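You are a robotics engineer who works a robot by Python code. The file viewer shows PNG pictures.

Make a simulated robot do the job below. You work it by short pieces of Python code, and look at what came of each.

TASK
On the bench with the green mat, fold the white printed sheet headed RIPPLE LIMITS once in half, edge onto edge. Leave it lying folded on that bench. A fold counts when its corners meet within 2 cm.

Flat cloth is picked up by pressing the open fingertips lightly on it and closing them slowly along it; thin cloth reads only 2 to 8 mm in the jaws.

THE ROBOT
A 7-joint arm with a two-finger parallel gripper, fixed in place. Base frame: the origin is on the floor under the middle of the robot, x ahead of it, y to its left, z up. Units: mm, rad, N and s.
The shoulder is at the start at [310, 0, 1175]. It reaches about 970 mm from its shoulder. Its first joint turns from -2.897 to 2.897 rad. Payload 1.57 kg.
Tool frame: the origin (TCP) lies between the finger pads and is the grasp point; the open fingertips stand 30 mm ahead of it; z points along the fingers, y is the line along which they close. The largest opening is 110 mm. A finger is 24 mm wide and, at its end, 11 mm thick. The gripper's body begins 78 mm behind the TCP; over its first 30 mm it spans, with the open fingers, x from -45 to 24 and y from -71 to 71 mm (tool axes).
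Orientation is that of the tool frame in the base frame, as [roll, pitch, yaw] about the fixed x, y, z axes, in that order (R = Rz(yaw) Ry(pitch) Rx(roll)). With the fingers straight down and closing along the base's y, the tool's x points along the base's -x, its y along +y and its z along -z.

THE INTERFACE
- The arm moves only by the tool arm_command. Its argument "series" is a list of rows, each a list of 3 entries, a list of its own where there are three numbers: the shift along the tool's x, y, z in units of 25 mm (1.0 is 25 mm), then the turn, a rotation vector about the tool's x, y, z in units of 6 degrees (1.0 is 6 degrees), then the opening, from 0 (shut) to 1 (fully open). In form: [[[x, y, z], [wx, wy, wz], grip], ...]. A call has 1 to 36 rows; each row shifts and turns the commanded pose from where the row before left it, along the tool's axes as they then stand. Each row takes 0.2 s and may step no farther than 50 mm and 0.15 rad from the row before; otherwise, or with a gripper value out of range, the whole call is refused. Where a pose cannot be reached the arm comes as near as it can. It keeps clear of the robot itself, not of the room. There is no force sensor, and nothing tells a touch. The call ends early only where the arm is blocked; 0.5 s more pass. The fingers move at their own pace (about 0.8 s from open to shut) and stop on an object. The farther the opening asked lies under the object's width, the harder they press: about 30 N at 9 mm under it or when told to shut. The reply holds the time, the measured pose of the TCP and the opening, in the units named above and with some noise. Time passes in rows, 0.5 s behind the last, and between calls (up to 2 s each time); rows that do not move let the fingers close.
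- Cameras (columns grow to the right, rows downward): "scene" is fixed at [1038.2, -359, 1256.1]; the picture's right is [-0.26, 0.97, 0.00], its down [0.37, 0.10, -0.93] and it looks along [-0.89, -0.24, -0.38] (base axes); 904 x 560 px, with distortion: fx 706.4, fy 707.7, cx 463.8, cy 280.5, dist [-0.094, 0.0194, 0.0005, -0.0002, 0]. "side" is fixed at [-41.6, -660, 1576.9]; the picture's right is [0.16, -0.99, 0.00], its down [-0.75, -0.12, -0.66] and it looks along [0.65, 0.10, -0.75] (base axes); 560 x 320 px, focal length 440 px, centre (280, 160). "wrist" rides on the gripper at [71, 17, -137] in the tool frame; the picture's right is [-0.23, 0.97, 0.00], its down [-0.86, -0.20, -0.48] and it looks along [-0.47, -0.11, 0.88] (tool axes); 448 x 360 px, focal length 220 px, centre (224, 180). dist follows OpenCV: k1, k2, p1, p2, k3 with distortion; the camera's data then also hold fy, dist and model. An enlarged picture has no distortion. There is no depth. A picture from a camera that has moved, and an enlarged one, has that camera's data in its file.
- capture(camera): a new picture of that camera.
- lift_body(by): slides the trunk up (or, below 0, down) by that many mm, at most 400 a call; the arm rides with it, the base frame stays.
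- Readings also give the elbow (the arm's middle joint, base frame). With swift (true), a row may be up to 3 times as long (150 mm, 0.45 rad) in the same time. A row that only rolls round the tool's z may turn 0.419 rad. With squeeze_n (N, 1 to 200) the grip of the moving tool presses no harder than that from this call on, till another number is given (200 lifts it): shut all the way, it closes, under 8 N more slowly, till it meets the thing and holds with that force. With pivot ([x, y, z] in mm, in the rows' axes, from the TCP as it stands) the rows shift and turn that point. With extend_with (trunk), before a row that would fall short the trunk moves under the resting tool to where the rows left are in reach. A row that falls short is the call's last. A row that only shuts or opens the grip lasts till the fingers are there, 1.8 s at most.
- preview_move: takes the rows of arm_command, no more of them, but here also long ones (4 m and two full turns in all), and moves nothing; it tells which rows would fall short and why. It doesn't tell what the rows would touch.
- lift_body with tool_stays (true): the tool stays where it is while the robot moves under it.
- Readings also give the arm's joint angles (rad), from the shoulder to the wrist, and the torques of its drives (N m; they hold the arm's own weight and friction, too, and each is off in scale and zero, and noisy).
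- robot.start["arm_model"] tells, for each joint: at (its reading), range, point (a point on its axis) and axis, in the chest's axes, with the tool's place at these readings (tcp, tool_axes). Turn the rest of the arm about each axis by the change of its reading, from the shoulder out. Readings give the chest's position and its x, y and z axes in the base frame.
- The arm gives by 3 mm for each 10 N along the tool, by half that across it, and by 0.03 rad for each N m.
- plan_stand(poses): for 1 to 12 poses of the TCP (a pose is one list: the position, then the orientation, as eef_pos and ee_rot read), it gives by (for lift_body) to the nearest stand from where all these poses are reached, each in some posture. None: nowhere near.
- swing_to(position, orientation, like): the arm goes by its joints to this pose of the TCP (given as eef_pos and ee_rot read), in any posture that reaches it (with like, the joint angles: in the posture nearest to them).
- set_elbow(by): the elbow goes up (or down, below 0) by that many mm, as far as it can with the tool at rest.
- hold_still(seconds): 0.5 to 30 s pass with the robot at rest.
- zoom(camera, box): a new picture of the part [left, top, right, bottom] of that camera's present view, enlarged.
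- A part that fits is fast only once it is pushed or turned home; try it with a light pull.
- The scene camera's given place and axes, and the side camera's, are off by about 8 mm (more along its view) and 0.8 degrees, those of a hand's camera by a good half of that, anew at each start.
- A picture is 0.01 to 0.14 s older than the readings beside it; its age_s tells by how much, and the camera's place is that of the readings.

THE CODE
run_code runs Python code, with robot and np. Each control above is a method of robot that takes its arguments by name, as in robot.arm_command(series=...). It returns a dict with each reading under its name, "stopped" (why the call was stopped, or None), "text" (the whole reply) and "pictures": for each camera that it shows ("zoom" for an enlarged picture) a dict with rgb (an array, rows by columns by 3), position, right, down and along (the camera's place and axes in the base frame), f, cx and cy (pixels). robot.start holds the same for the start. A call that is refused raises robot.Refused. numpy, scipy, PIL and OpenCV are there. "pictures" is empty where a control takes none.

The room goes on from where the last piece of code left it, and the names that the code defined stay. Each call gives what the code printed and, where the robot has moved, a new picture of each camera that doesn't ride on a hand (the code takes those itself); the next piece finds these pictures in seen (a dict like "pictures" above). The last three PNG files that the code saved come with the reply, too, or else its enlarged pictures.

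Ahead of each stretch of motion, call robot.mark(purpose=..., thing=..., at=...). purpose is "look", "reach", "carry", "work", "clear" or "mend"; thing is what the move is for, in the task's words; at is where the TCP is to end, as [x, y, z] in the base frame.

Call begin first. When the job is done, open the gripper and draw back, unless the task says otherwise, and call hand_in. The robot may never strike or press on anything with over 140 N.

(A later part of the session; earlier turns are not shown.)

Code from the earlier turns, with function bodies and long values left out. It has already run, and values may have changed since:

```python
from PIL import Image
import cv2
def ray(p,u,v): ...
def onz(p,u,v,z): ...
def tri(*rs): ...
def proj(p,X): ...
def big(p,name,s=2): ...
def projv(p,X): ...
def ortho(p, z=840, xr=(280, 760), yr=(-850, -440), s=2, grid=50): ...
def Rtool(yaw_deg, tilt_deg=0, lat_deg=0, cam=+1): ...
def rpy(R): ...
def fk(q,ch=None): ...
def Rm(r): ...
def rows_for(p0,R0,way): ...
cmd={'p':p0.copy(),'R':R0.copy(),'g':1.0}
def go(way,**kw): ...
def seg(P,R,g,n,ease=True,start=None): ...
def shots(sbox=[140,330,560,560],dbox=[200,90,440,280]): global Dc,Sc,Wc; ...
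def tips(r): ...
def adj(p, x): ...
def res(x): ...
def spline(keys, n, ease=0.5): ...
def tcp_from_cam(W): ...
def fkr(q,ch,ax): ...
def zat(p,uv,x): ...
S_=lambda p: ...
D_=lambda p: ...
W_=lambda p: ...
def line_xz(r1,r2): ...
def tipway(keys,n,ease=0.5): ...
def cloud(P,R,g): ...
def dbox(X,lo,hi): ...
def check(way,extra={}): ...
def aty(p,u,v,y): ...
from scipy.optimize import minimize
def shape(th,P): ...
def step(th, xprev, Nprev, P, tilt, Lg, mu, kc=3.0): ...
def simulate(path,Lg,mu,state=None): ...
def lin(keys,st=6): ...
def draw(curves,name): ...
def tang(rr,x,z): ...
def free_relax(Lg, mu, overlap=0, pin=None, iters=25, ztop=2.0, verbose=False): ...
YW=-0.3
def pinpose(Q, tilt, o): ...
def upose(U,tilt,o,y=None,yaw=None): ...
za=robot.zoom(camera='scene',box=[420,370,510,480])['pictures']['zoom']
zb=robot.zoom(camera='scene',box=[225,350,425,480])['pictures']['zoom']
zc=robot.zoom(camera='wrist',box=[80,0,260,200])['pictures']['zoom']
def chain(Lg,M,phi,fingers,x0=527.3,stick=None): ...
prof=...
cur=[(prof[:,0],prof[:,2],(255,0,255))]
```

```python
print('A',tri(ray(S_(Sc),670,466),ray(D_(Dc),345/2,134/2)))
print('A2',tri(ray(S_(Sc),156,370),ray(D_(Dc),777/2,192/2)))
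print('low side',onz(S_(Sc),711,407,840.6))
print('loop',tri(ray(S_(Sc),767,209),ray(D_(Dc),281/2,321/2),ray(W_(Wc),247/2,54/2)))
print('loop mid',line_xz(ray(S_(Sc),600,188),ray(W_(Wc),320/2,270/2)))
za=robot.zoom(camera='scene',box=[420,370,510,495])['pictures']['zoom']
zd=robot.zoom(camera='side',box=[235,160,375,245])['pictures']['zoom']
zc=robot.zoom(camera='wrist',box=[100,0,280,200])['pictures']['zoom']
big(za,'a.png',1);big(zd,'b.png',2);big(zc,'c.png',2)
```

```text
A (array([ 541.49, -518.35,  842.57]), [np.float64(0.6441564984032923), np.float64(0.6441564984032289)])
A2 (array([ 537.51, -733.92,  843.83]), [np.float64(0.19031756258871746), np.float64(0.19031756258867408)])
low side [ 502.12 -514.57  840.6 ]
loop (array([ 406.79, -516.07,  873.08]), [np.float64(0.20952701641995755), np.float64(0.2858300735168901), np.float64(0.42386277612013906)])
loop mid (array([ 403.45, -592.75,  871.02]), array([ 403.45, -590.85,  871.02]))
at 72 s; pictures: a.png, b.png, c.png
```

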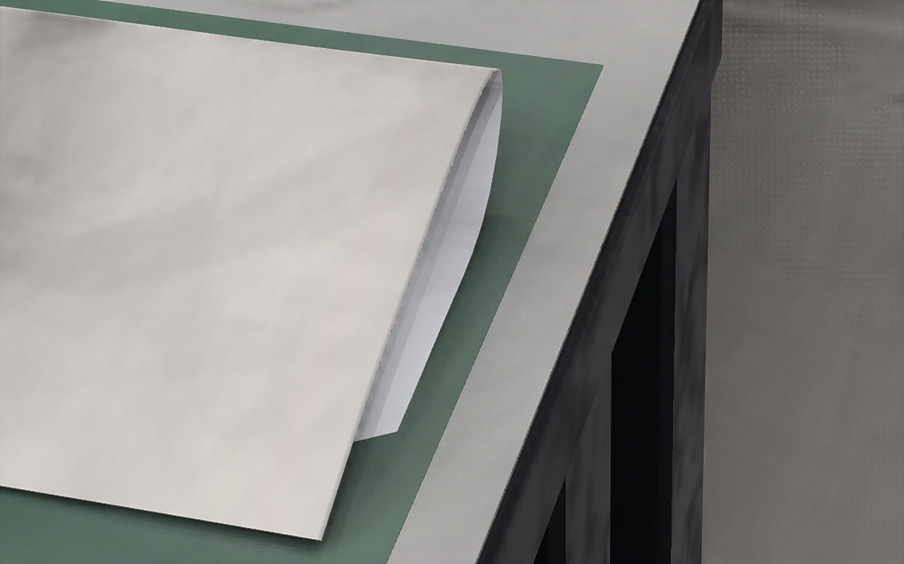

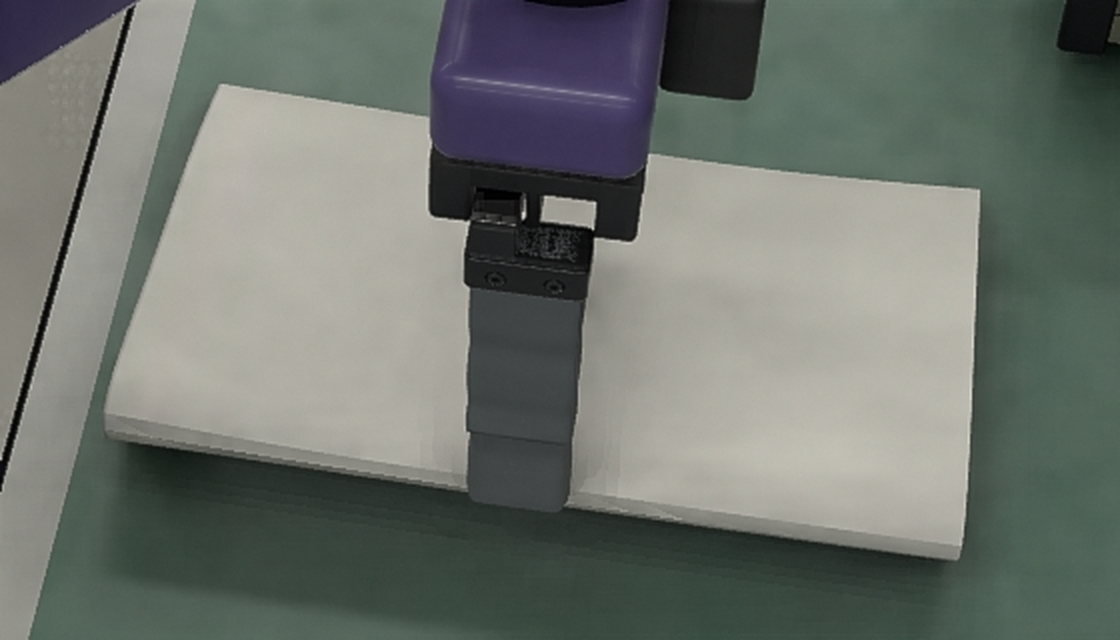

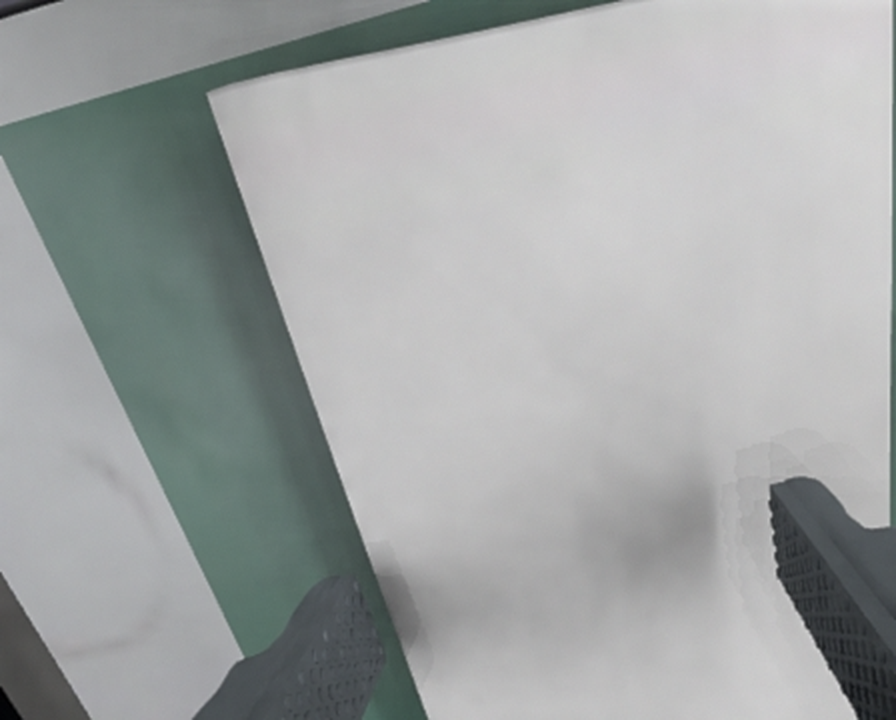

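```python
Pt0=cmd['p']+30*cmd['R'][:,2]
keys=[(Pt0,(YW,0,0),cmd['g']),([445,-622,886],(15,0,0),0.9),([425,-623,889],(55,0,0),0.96),([410,-624,882],(87,0,0),1.0),([409,-624,874],(89,0,0),1.0)]
way=tipway(keys,14,0.35)
for x,y,z,yw in [(405,-623.5,869,89.2),(400.5,-623,863,89.4),(396.5,-622.5,855,89.7),(394.5,-622,847,90),(394,-622,840,90),(394,-622,835.5,90),(394,-622,833.5,90)]:
    R=Rtool(yw);way.append((np.array([x,y,z+30.]),R,1.0))
way+=[way[-1]]*2
rows=rows_for(cmd['p'],cmd['R'],way);print(np.max([np.linalg.norm(x[1]) for x in rows])*np.radians(6),robot.preview_move(series=rows)['text'])
robot.mark(purpose='work',thing='white printed sheet RIPPLE LIMITS',at=way[-1][0].tolist())
r=go(way);shots(sbox=[170,300,530,525],dbox=[200,140,420,290])
```

```text
0.14282017718553502 every row is in reach
t 76.7 pos [394.2, -624.2, 872.2] err [ 0.2 -2.2  8.7] roterr(deg) [ 0.09 -0.17 -0.03] open 109.9 stopped None tq [-0.41, 20.76, 5.17, -0.54, -0.23, -0.14, -0.29]
at 77 s; pictures: scene, side, a.png, b.png, c.png
```

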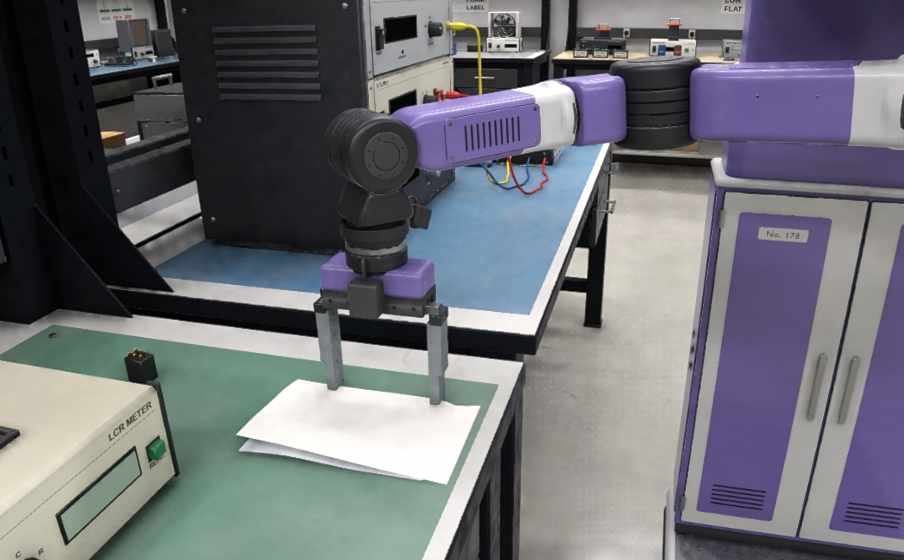

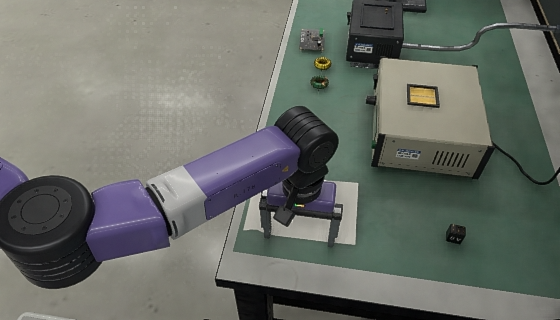

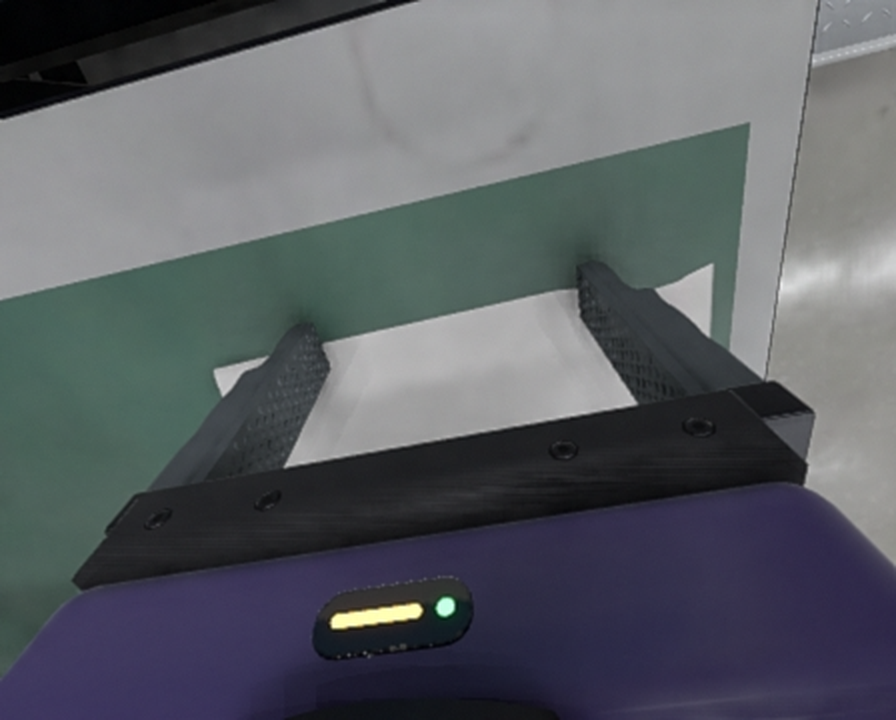

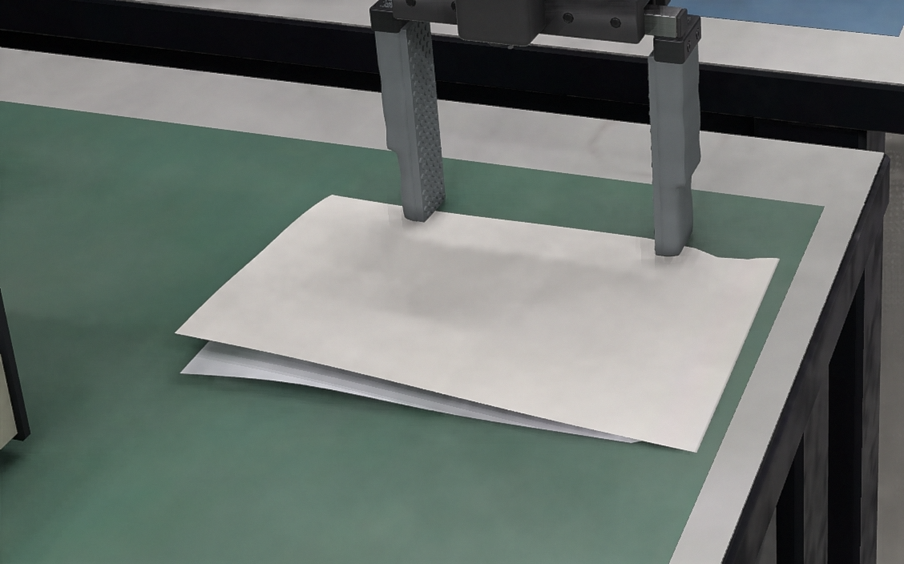

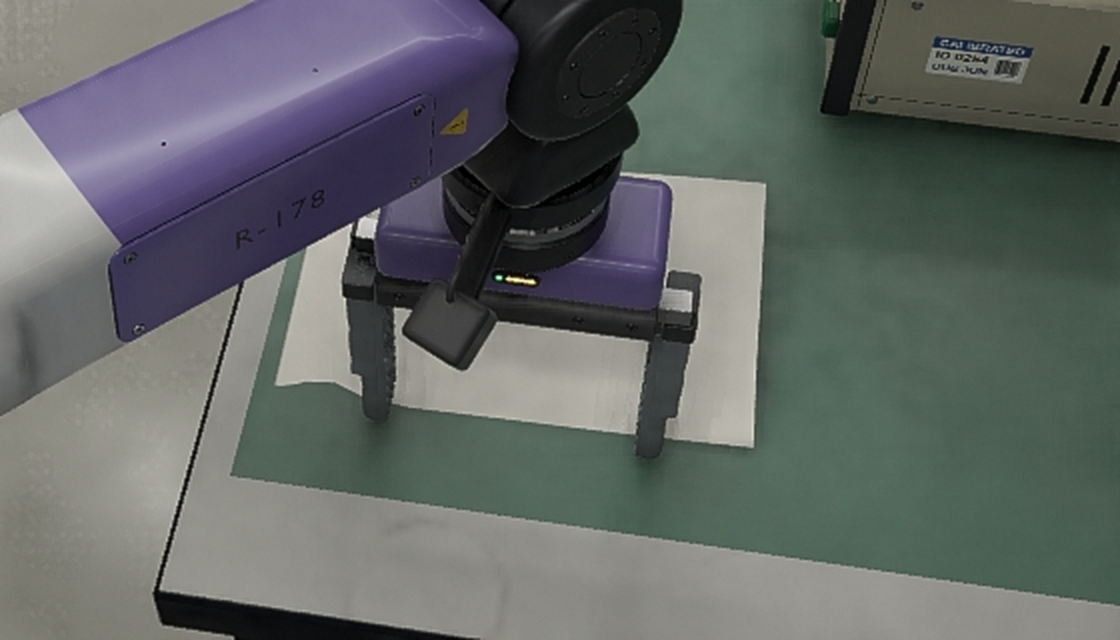

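```python
print('A2',tri(ray(S_(Sc),174,333),ray(D_(Dc),766/2,184/2)),'low B',onz(S_(Sc),180,373,840.6))
print('crease',onz(W_(Wc),214/2,369/2,841),onz(W_(Wc),713/2,264/2,841))
robot.mark(purpose='clear',thing='white printed sheet RIPPLE LIMITS',at=[398,-622,912])
r=go(seg([398,-622,911],Rtool(90),1.0,7));shots(sbox=[170,300,530,525],dbox=[200,140,420,290])
```

```text
A2 (array([ 530.78, -727.43,  857.75]), [np.float64(0.2500430162500187), np.float64(0.25004301624981473)]) low B [ 533.08 -726.17  840.6 ]
crease [ 393.07 -731.05  841.  ] [ 393.14 -516.98  841.  ]
t 78.8 pos [397.8, -621.9, 913.9] err [-0.2  0.1  2.9] roterr(deg) [0.03 0.17 0.03] open 109.9 stopped None tq [-0.8, 26.89, 9.47, 0.52, 0.29, -0.06, -0.22]
at 79 s; pictures: scene, side, a.png, b.png, c.png
```

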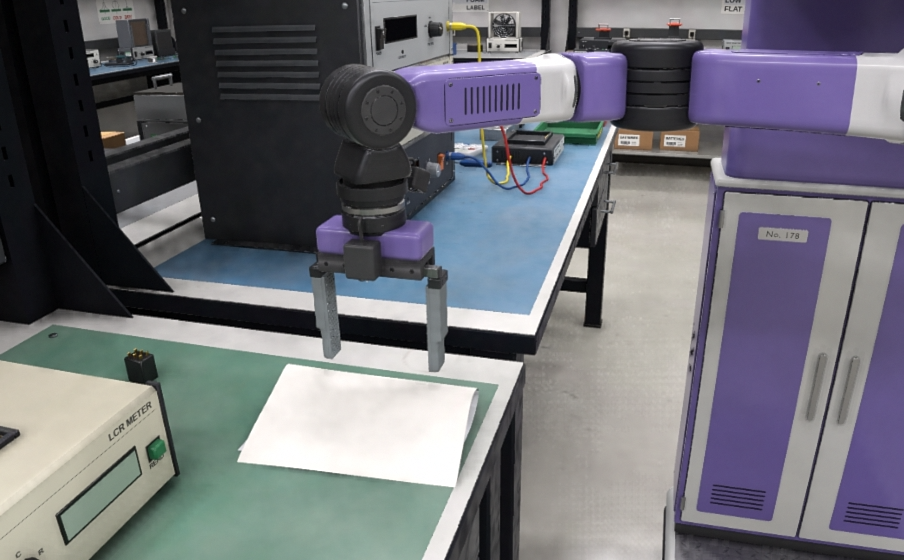

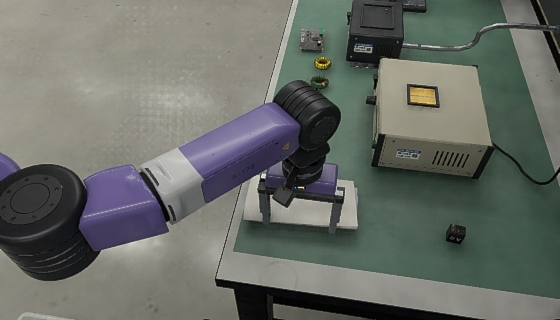

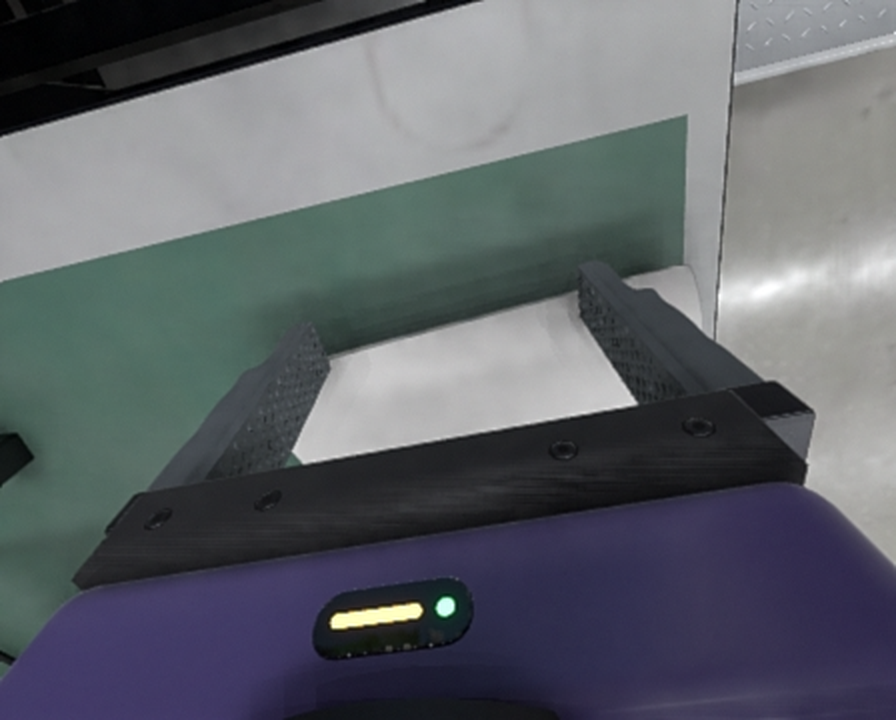

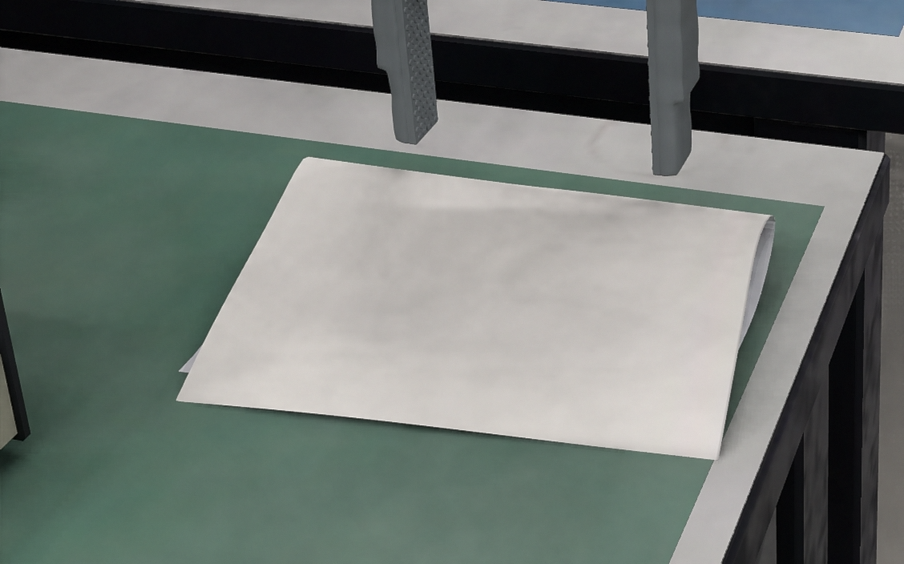

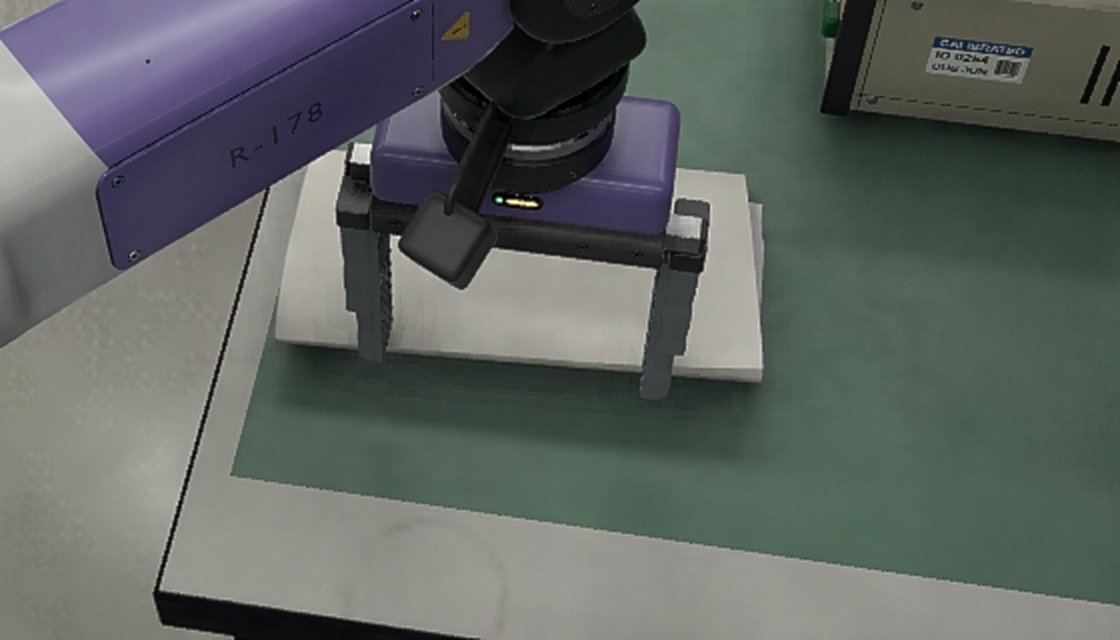

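```python
print('A',onz(S_(Sc),718,460,842))
print('A2',tri(ray(S_(Sc),176,401),ray(D_(Dc),746/2,175/2)))
print('low B',tri(ray(S_(Sc),178,371),ray(D_(Dc),762/2,204/2)))
print('kink +y',tri(ray(S_(Sc),772,216),ray(D_(Dc),276/2,338/2)))
print('kink -y',tri(ray(S_(Sc),306,157),ray(D_(Dc),763/2,369/2)))
za=robot.zoom(camera='scene',box=[420,370,510,495])['pictures']['zoom']
zd=robot.zoom(camera='side',box=[235,160,375,245])['pictures']['zoom']
zc=robot.zoom(camera='wrist',box=[140,110,370,240])['pictures']['zoom']
big(za,'a.png',1);big(zd,'b.png',2);big(zc,'c.png',2)
```

```text
A [ 533.41 -503.06  842.  ]
A2 (array([ 548.81, -718.64,  839.95]), [np.float64(0.2539310241241035), np.float64(0.25393102412415214)])
low B (array([ 531.86, -727.66,  840.39]), [np.float64(0.17362874510258897), np.float64(0.17362874510242618)])
kink +y (array([ 401.47, -514.68,  866.97]), [np.float64(0.40679207535359274), np.float64(0.4067920753535982)])
kink -y (array([ 414.82, -729.16,  874.39]), [np.float64(0.31508246773875487), np.float64(0.3150824677385742)])
at 79 s; pictures: a.png, b.png, c.png
```

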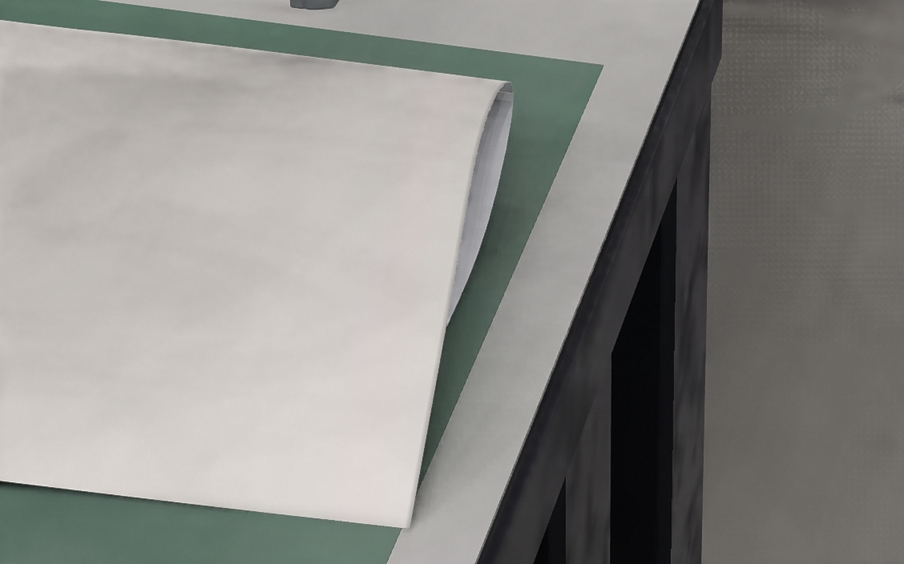

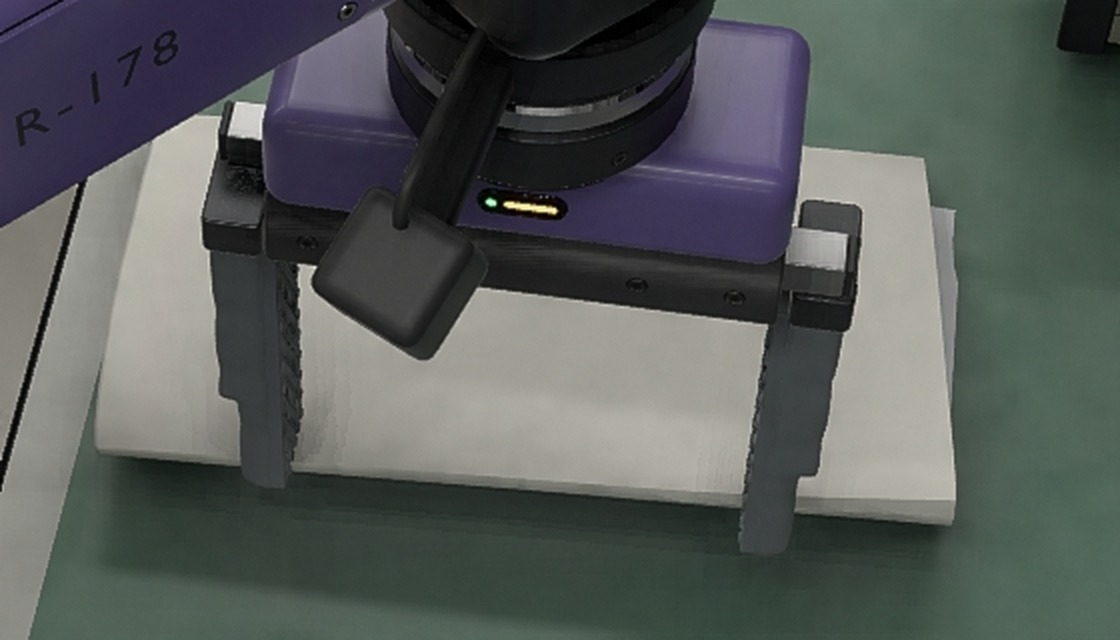

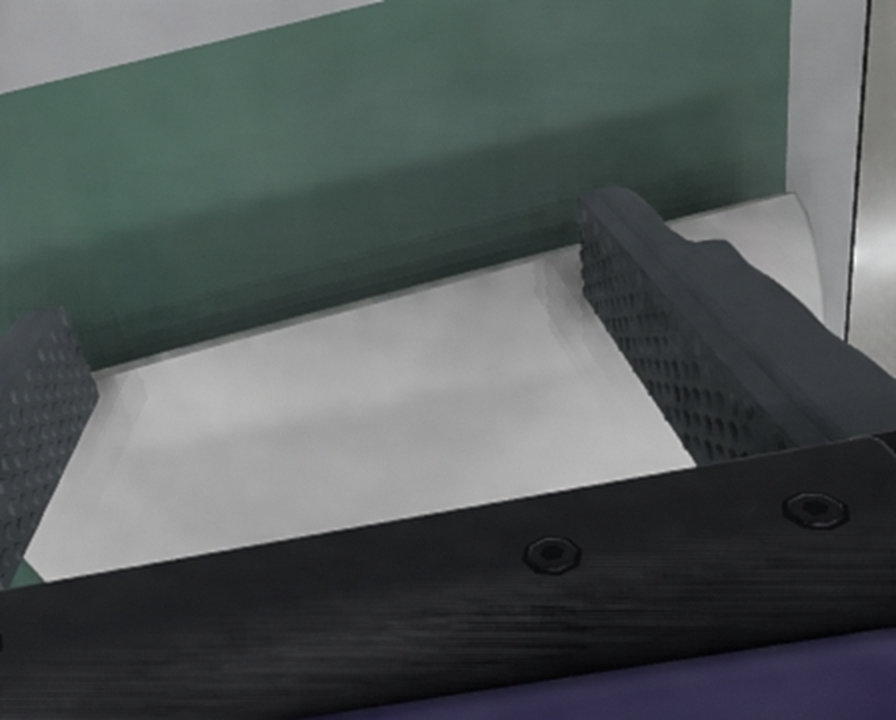

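```python
Pt0=cmd['p']+30*cmd['R'][:,2]
keys=[(Pt0,(90,0,0),1),([440,-618,884],(92,0,0),1),([485,-615,872],(93.7,0,0),1),([497,-614,856],(94,0,0),1),([497.5,-614,848.5],(94,0,0),1)]
way=tipway(keys,10,0.6)
way+=seg([484,-621.5,878.5],Rtool(90),1.0,7,start=way[-1])
print(robot.preview_move(series=rows_for(cmd['p'],cmd['R'],way))['text'])
robot.mark(purpose='mend',thing='white printed sheet RIPPLE LIMITS',at=way[-1][0].tolist())
r=go(way);shots(sbox=[170,300,530,525],dbox=[200,140,420,290])
```

```text
every row is in reach
t 82.6 pos [482.7, -622.7, 881.3] err [-1.3 -1.2  2.8] roterr(deg) [0.03 0.11 0.55] open 109.9 stopped None tq [-0.58, 27.25, 8.98, 0.77, 0.2, 0.02, -0.26]
at 83 s; pictures: scene, side, a.png, b.png, c.png
```

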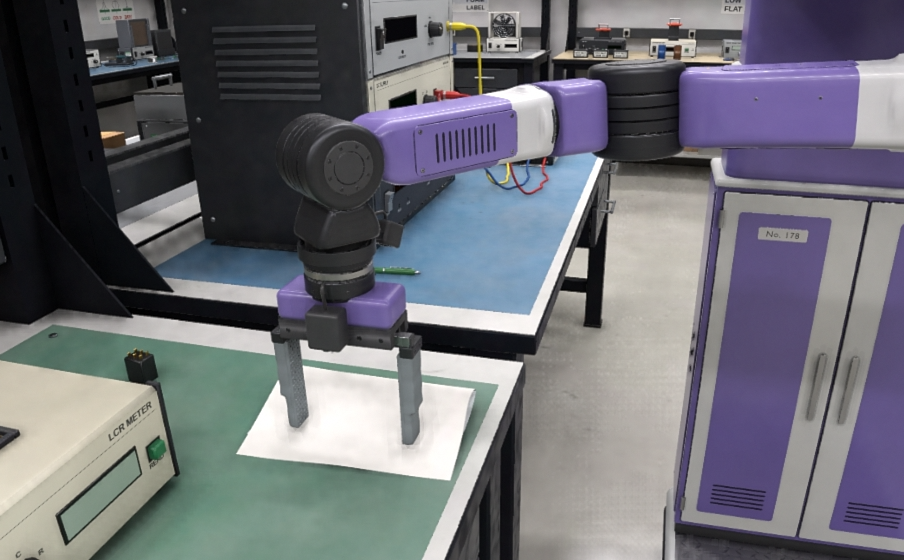

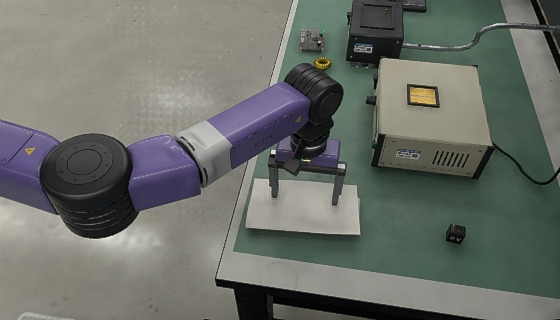

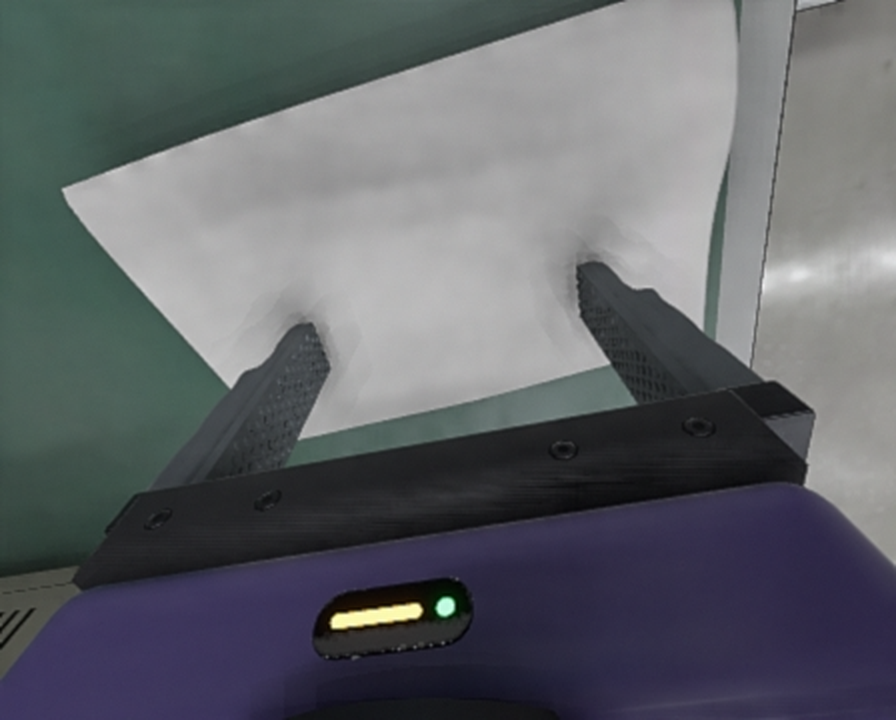

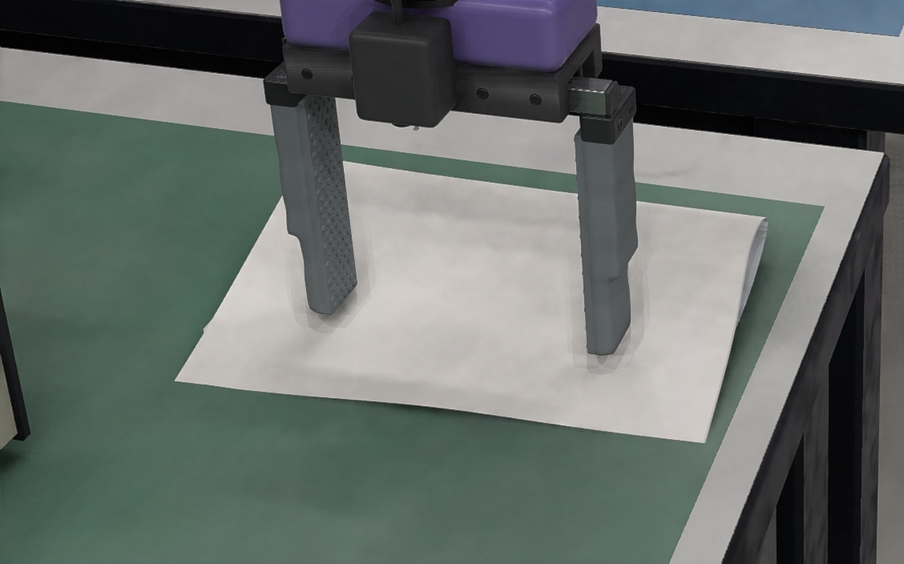

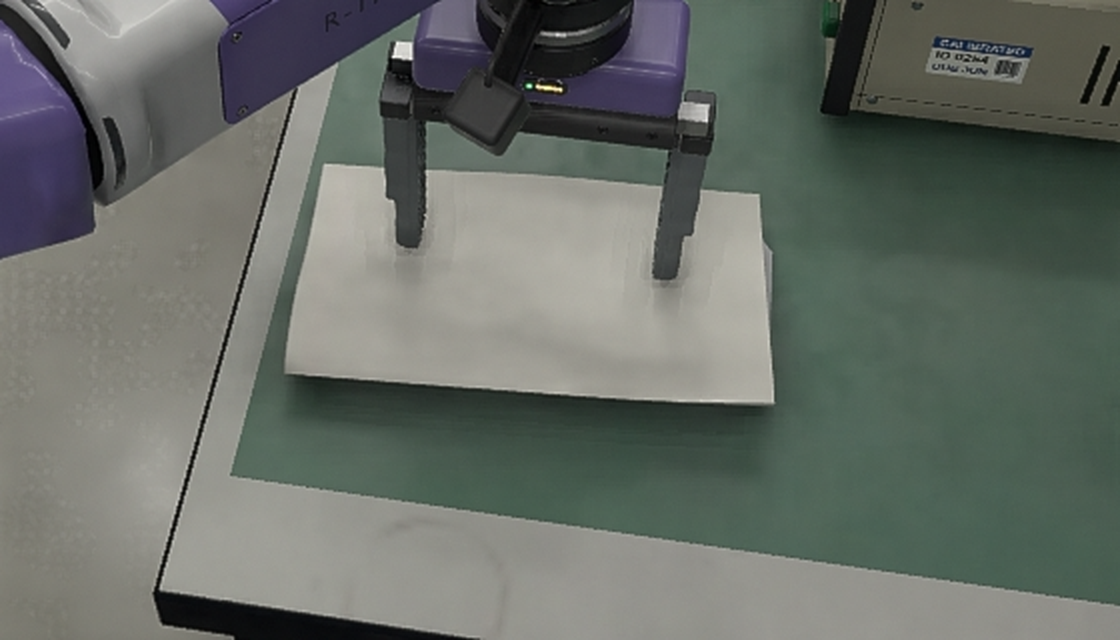

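```python
print('A',tri(ray(S_(Sc),705,443),ray(D_(Dc),323/2,164/2)))
print('A2',tri(ray(S_(Sc),175,380),ray(D_(Dc),759/2,195/2)))
print('low -y',tri(ray(S_(Sc),203,329),ray(D_(Dc),772/2,250/2)),onz(D_(Dc),771/2,310/2,841))
print('low +y',onz(S_(Sc),738,322,841),onz(S_(Sc),752,283,842))
print('kink +y',tri(ray(S_(Sc),765,218),ray(D_(Dc),285/2,372/2)))
print('kink -y',tri(ray(W_(Wc),62/2,189/2),ray(D_(Dc),774/2,404/2)))
za=robot.zoom(camera='scene',box=[420,370,510,495])['pictures']['zoom']
zd=robot.zoom(camera='side',box=[310,165,400,245])['pictures']['zoom']
big(za,'a.png',1);big(zd,'b.png',2)
Image.fromarray(ortho(S_(Sc),z=841,xr=(340,580),yr=(-770,-480),s=3)).save('c.png')
```

```text
A (array([ 522.71, -510.57,  840.06]), [np.float64(0.5218501796622219), np.float64(0.5218501796621791)])
A2 (array([ 537.25, -725.85,  840.24]), [np.float64(0.04819807644416883), np.float64(0.0481980764444581)])
low -y (array([ 504.17, -733.32,  840.96]), [np.float64(0.15570138576377762), np.float64(0.15570138576395648)]) [ 469.49 -734.47  841.  ]
low +y [ 445.24 -518.92  841.  ] [ 417.08 -520.16  842.  ]
kink +y (array([ 389.96, -520.72,  858.37]), [np.float64(0.40636772350529865), np.float64(0.40636772350558154)])
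kink -y (array([ 401.96, -734.97,  867.34]), [np.float64(0.21488183387330917), np.float64(0.2148818338734011)])
at 83 s; pictures: a.png, b.png, c.png
```

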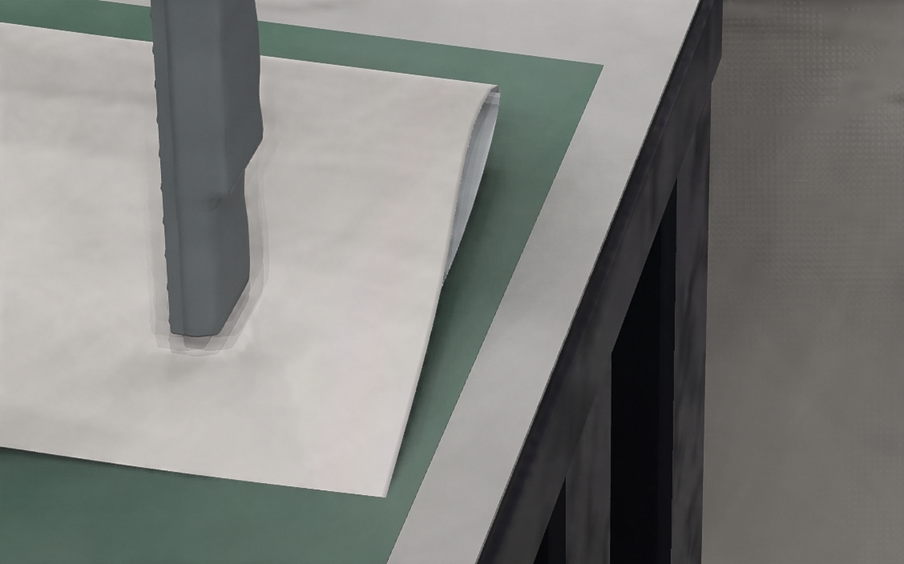

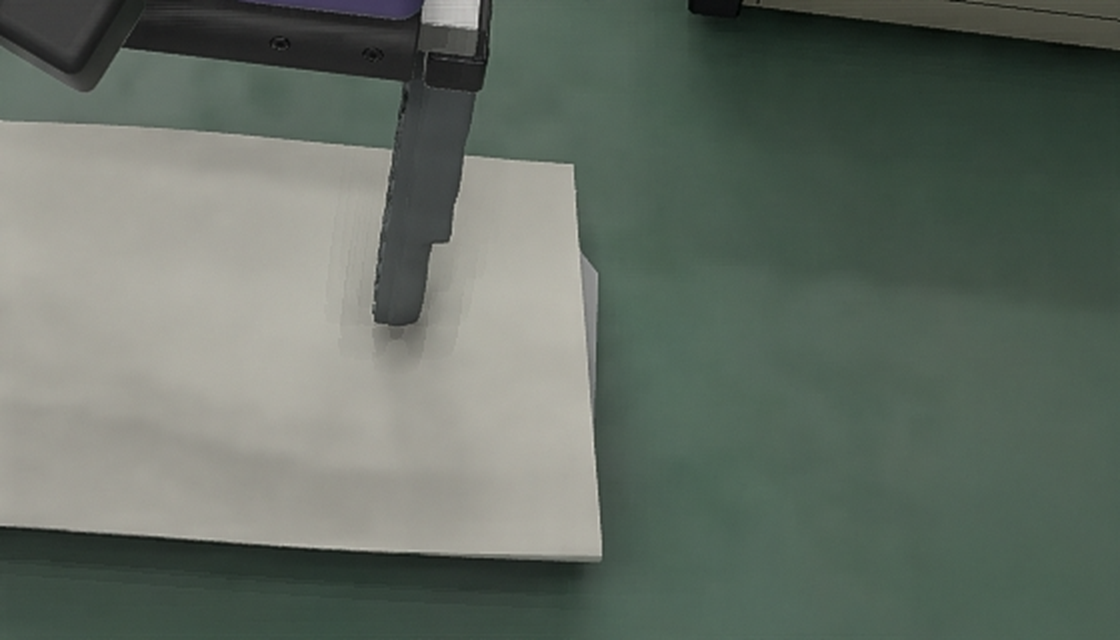

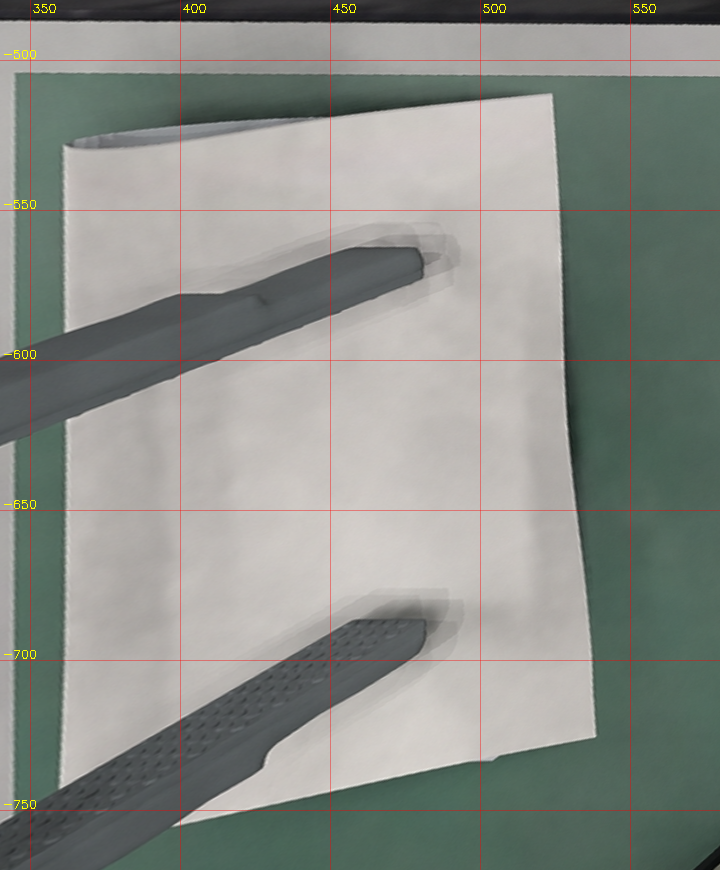

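```python
Pt0=cmd['p']+30*cmd['R'][:,2]
keys=[(Pt0,(90,0,0),1),([483,-622,866],(90,0,0),1),([465,-627,881],(91,0,0),1),([427,-636,882],(93.5,0,0),1)]
way=tipway(keys,9,0.6)
robot.mark(purpose='mend',thing='white printed sheet RIPPLE LIMITS',at=way[-1][0].tolist())
r=go(way);shots(sbox=[170,300,530,525],dbox=[200,140,420,290])
```

```text
t 84.8 pos [426.7, -636.8, 914.3] err [-0.3 -0.8  2.3] roterr(deg) [0.09 0.06 0.2 ] open 109.9 stopped None tq [-1.43, 27.97, 9.13, 0.63, 0.22, -0.12, -0.2]
at 85 s; pictures: scene, side, a.png, b.png, c.png
```

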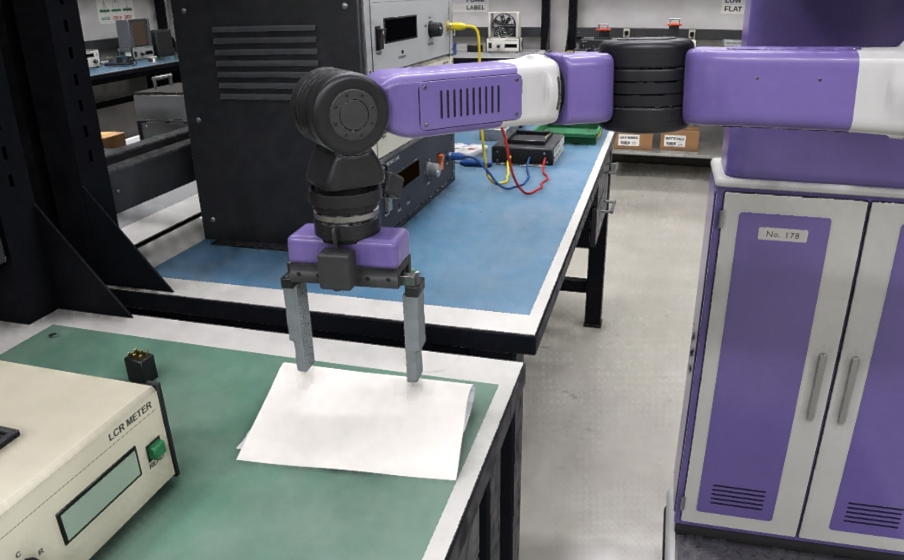

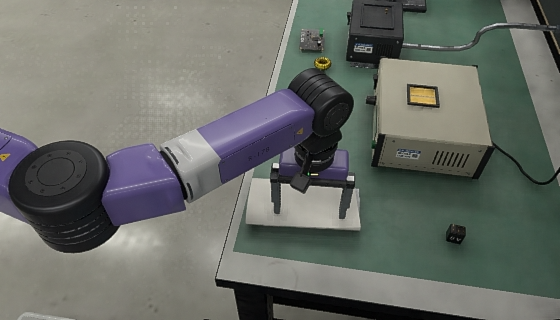

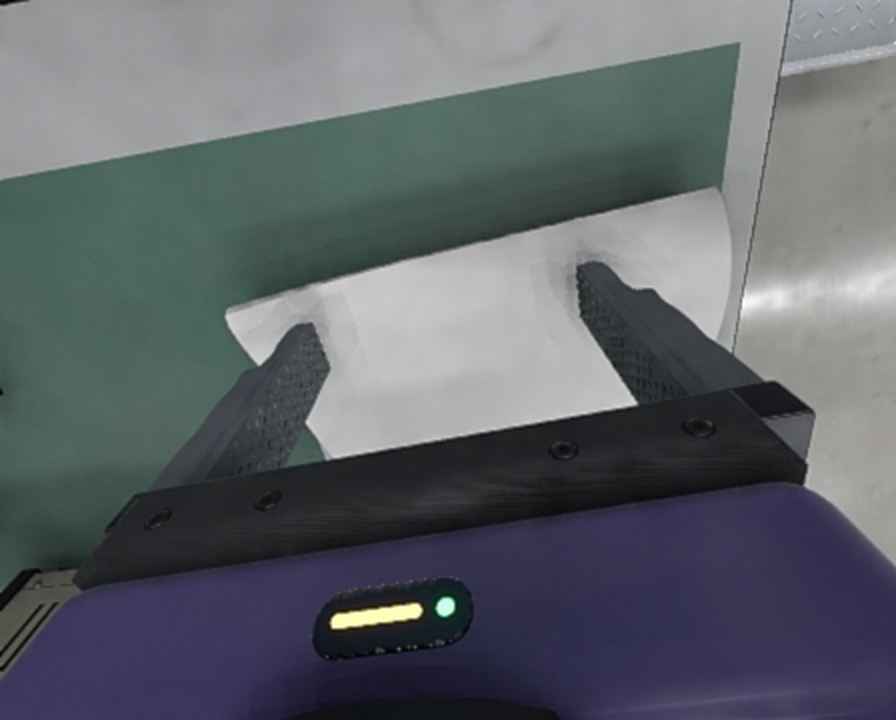

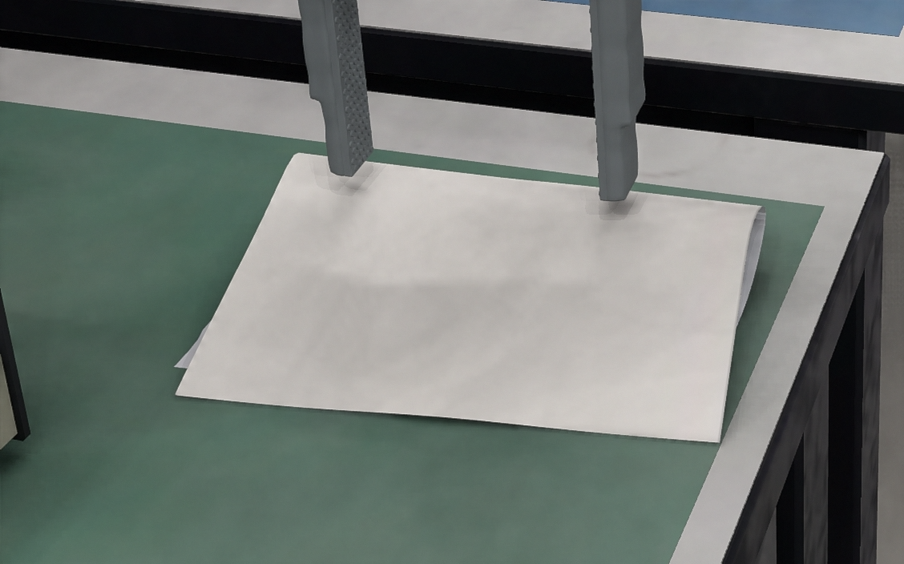

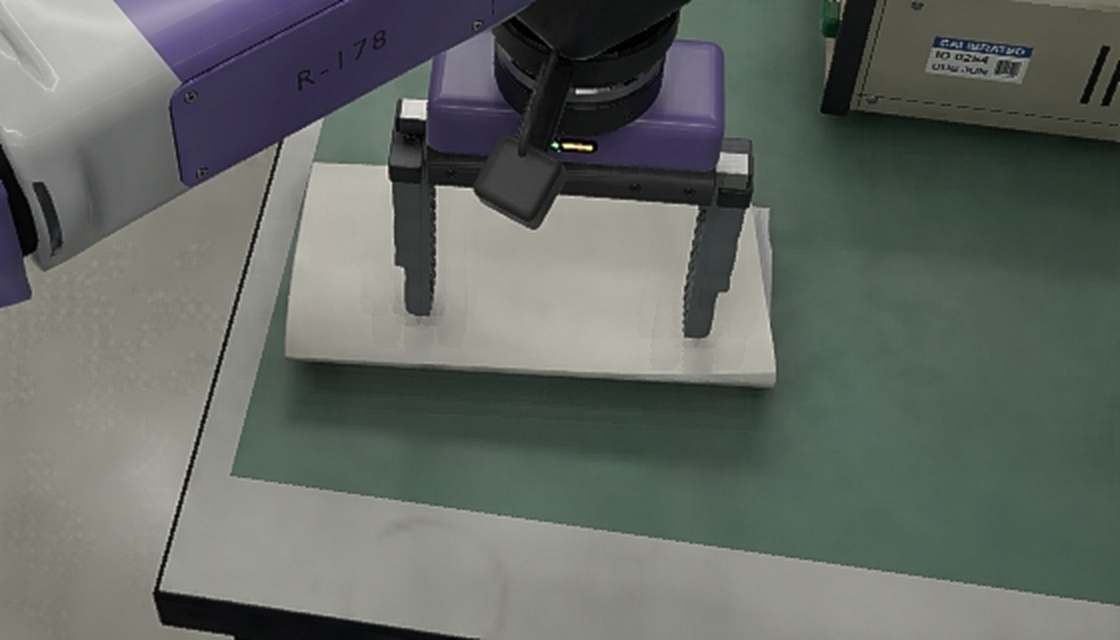

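```python
print('A',tri(ray(S_(Sc),720,443),ray(D_(Dc),313/2,163/2)))
print('A2',onz(S_(Sc),175,395,840.3))
print('low B',tri(ray(S_(Sc),174,367),ray(D_(Dc),770/2,209/2)))
print('low side -y',onz(D_(Dc),771/2,300/2,841))
print('kink +y',tri(ray(S_(Sc),763,208),ray(D_(Dc),285/2,356/2),ray(W_(Wc),719/2,187/2)))
print('kink -y',tri(ray(S_(Sc),298,153),ray(W_(Wc),225/2,314/2),ray(D_(Dc),776/2,375/2)))
zd=robot.zoom(camera='side',box=[240,190,380,250])['pictures']['zoom']
zc=robot.zoom(camera='wrist',box=[100,70,380,240])['pictures']['zoom']
za=robot.zoom(camera='scene',box=[430,370,500,440])['pictures']['zoom']
def enh(p,name,lo,hi,s=2):
    g=cv2.GaussianBlur(p['rgb'].astype(np.float32).mean(2),(0,0),1.0);im=Image.fromarray(np.uint8(np.clip((g-lo)/(hi-lo),0,1)*255));im.resize((im.width*s,im.height*s),Image.LANCZOS).save(name)
enh(zd,'a.png',110,190);enh(zc,'b.png',150,220);big(za,'c.png',1)
```

```text
A (array([ 522.05, -505.28,  840.57]), [np.float64(0.16840991782547807), np.float64(0.168409917825491)])
A2 [ 545.94 -720.52  840.3 ]
low B (array([ 529.45, -731.39,  840.06]), [np.float64(0.1640008038819144), np.float64(0.16400080388206328)])
low side -y [ 475.15 -734.22  841.  ]
kink +y (array([ 394.65, -521.05,  865.19]), [np.float64(0.7930120675128441), np.float64(1.3827586801558158), np.float64(1.7702243610993251)])
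kink -y (array([ 412.63, -734.66,  874.58]), [np.float64(0.036586976429611374), np.float64(0.2300515176320558), np.float64(0.242141233125563)])
at 85 s; pictures: a.png, b.png, c.png
```

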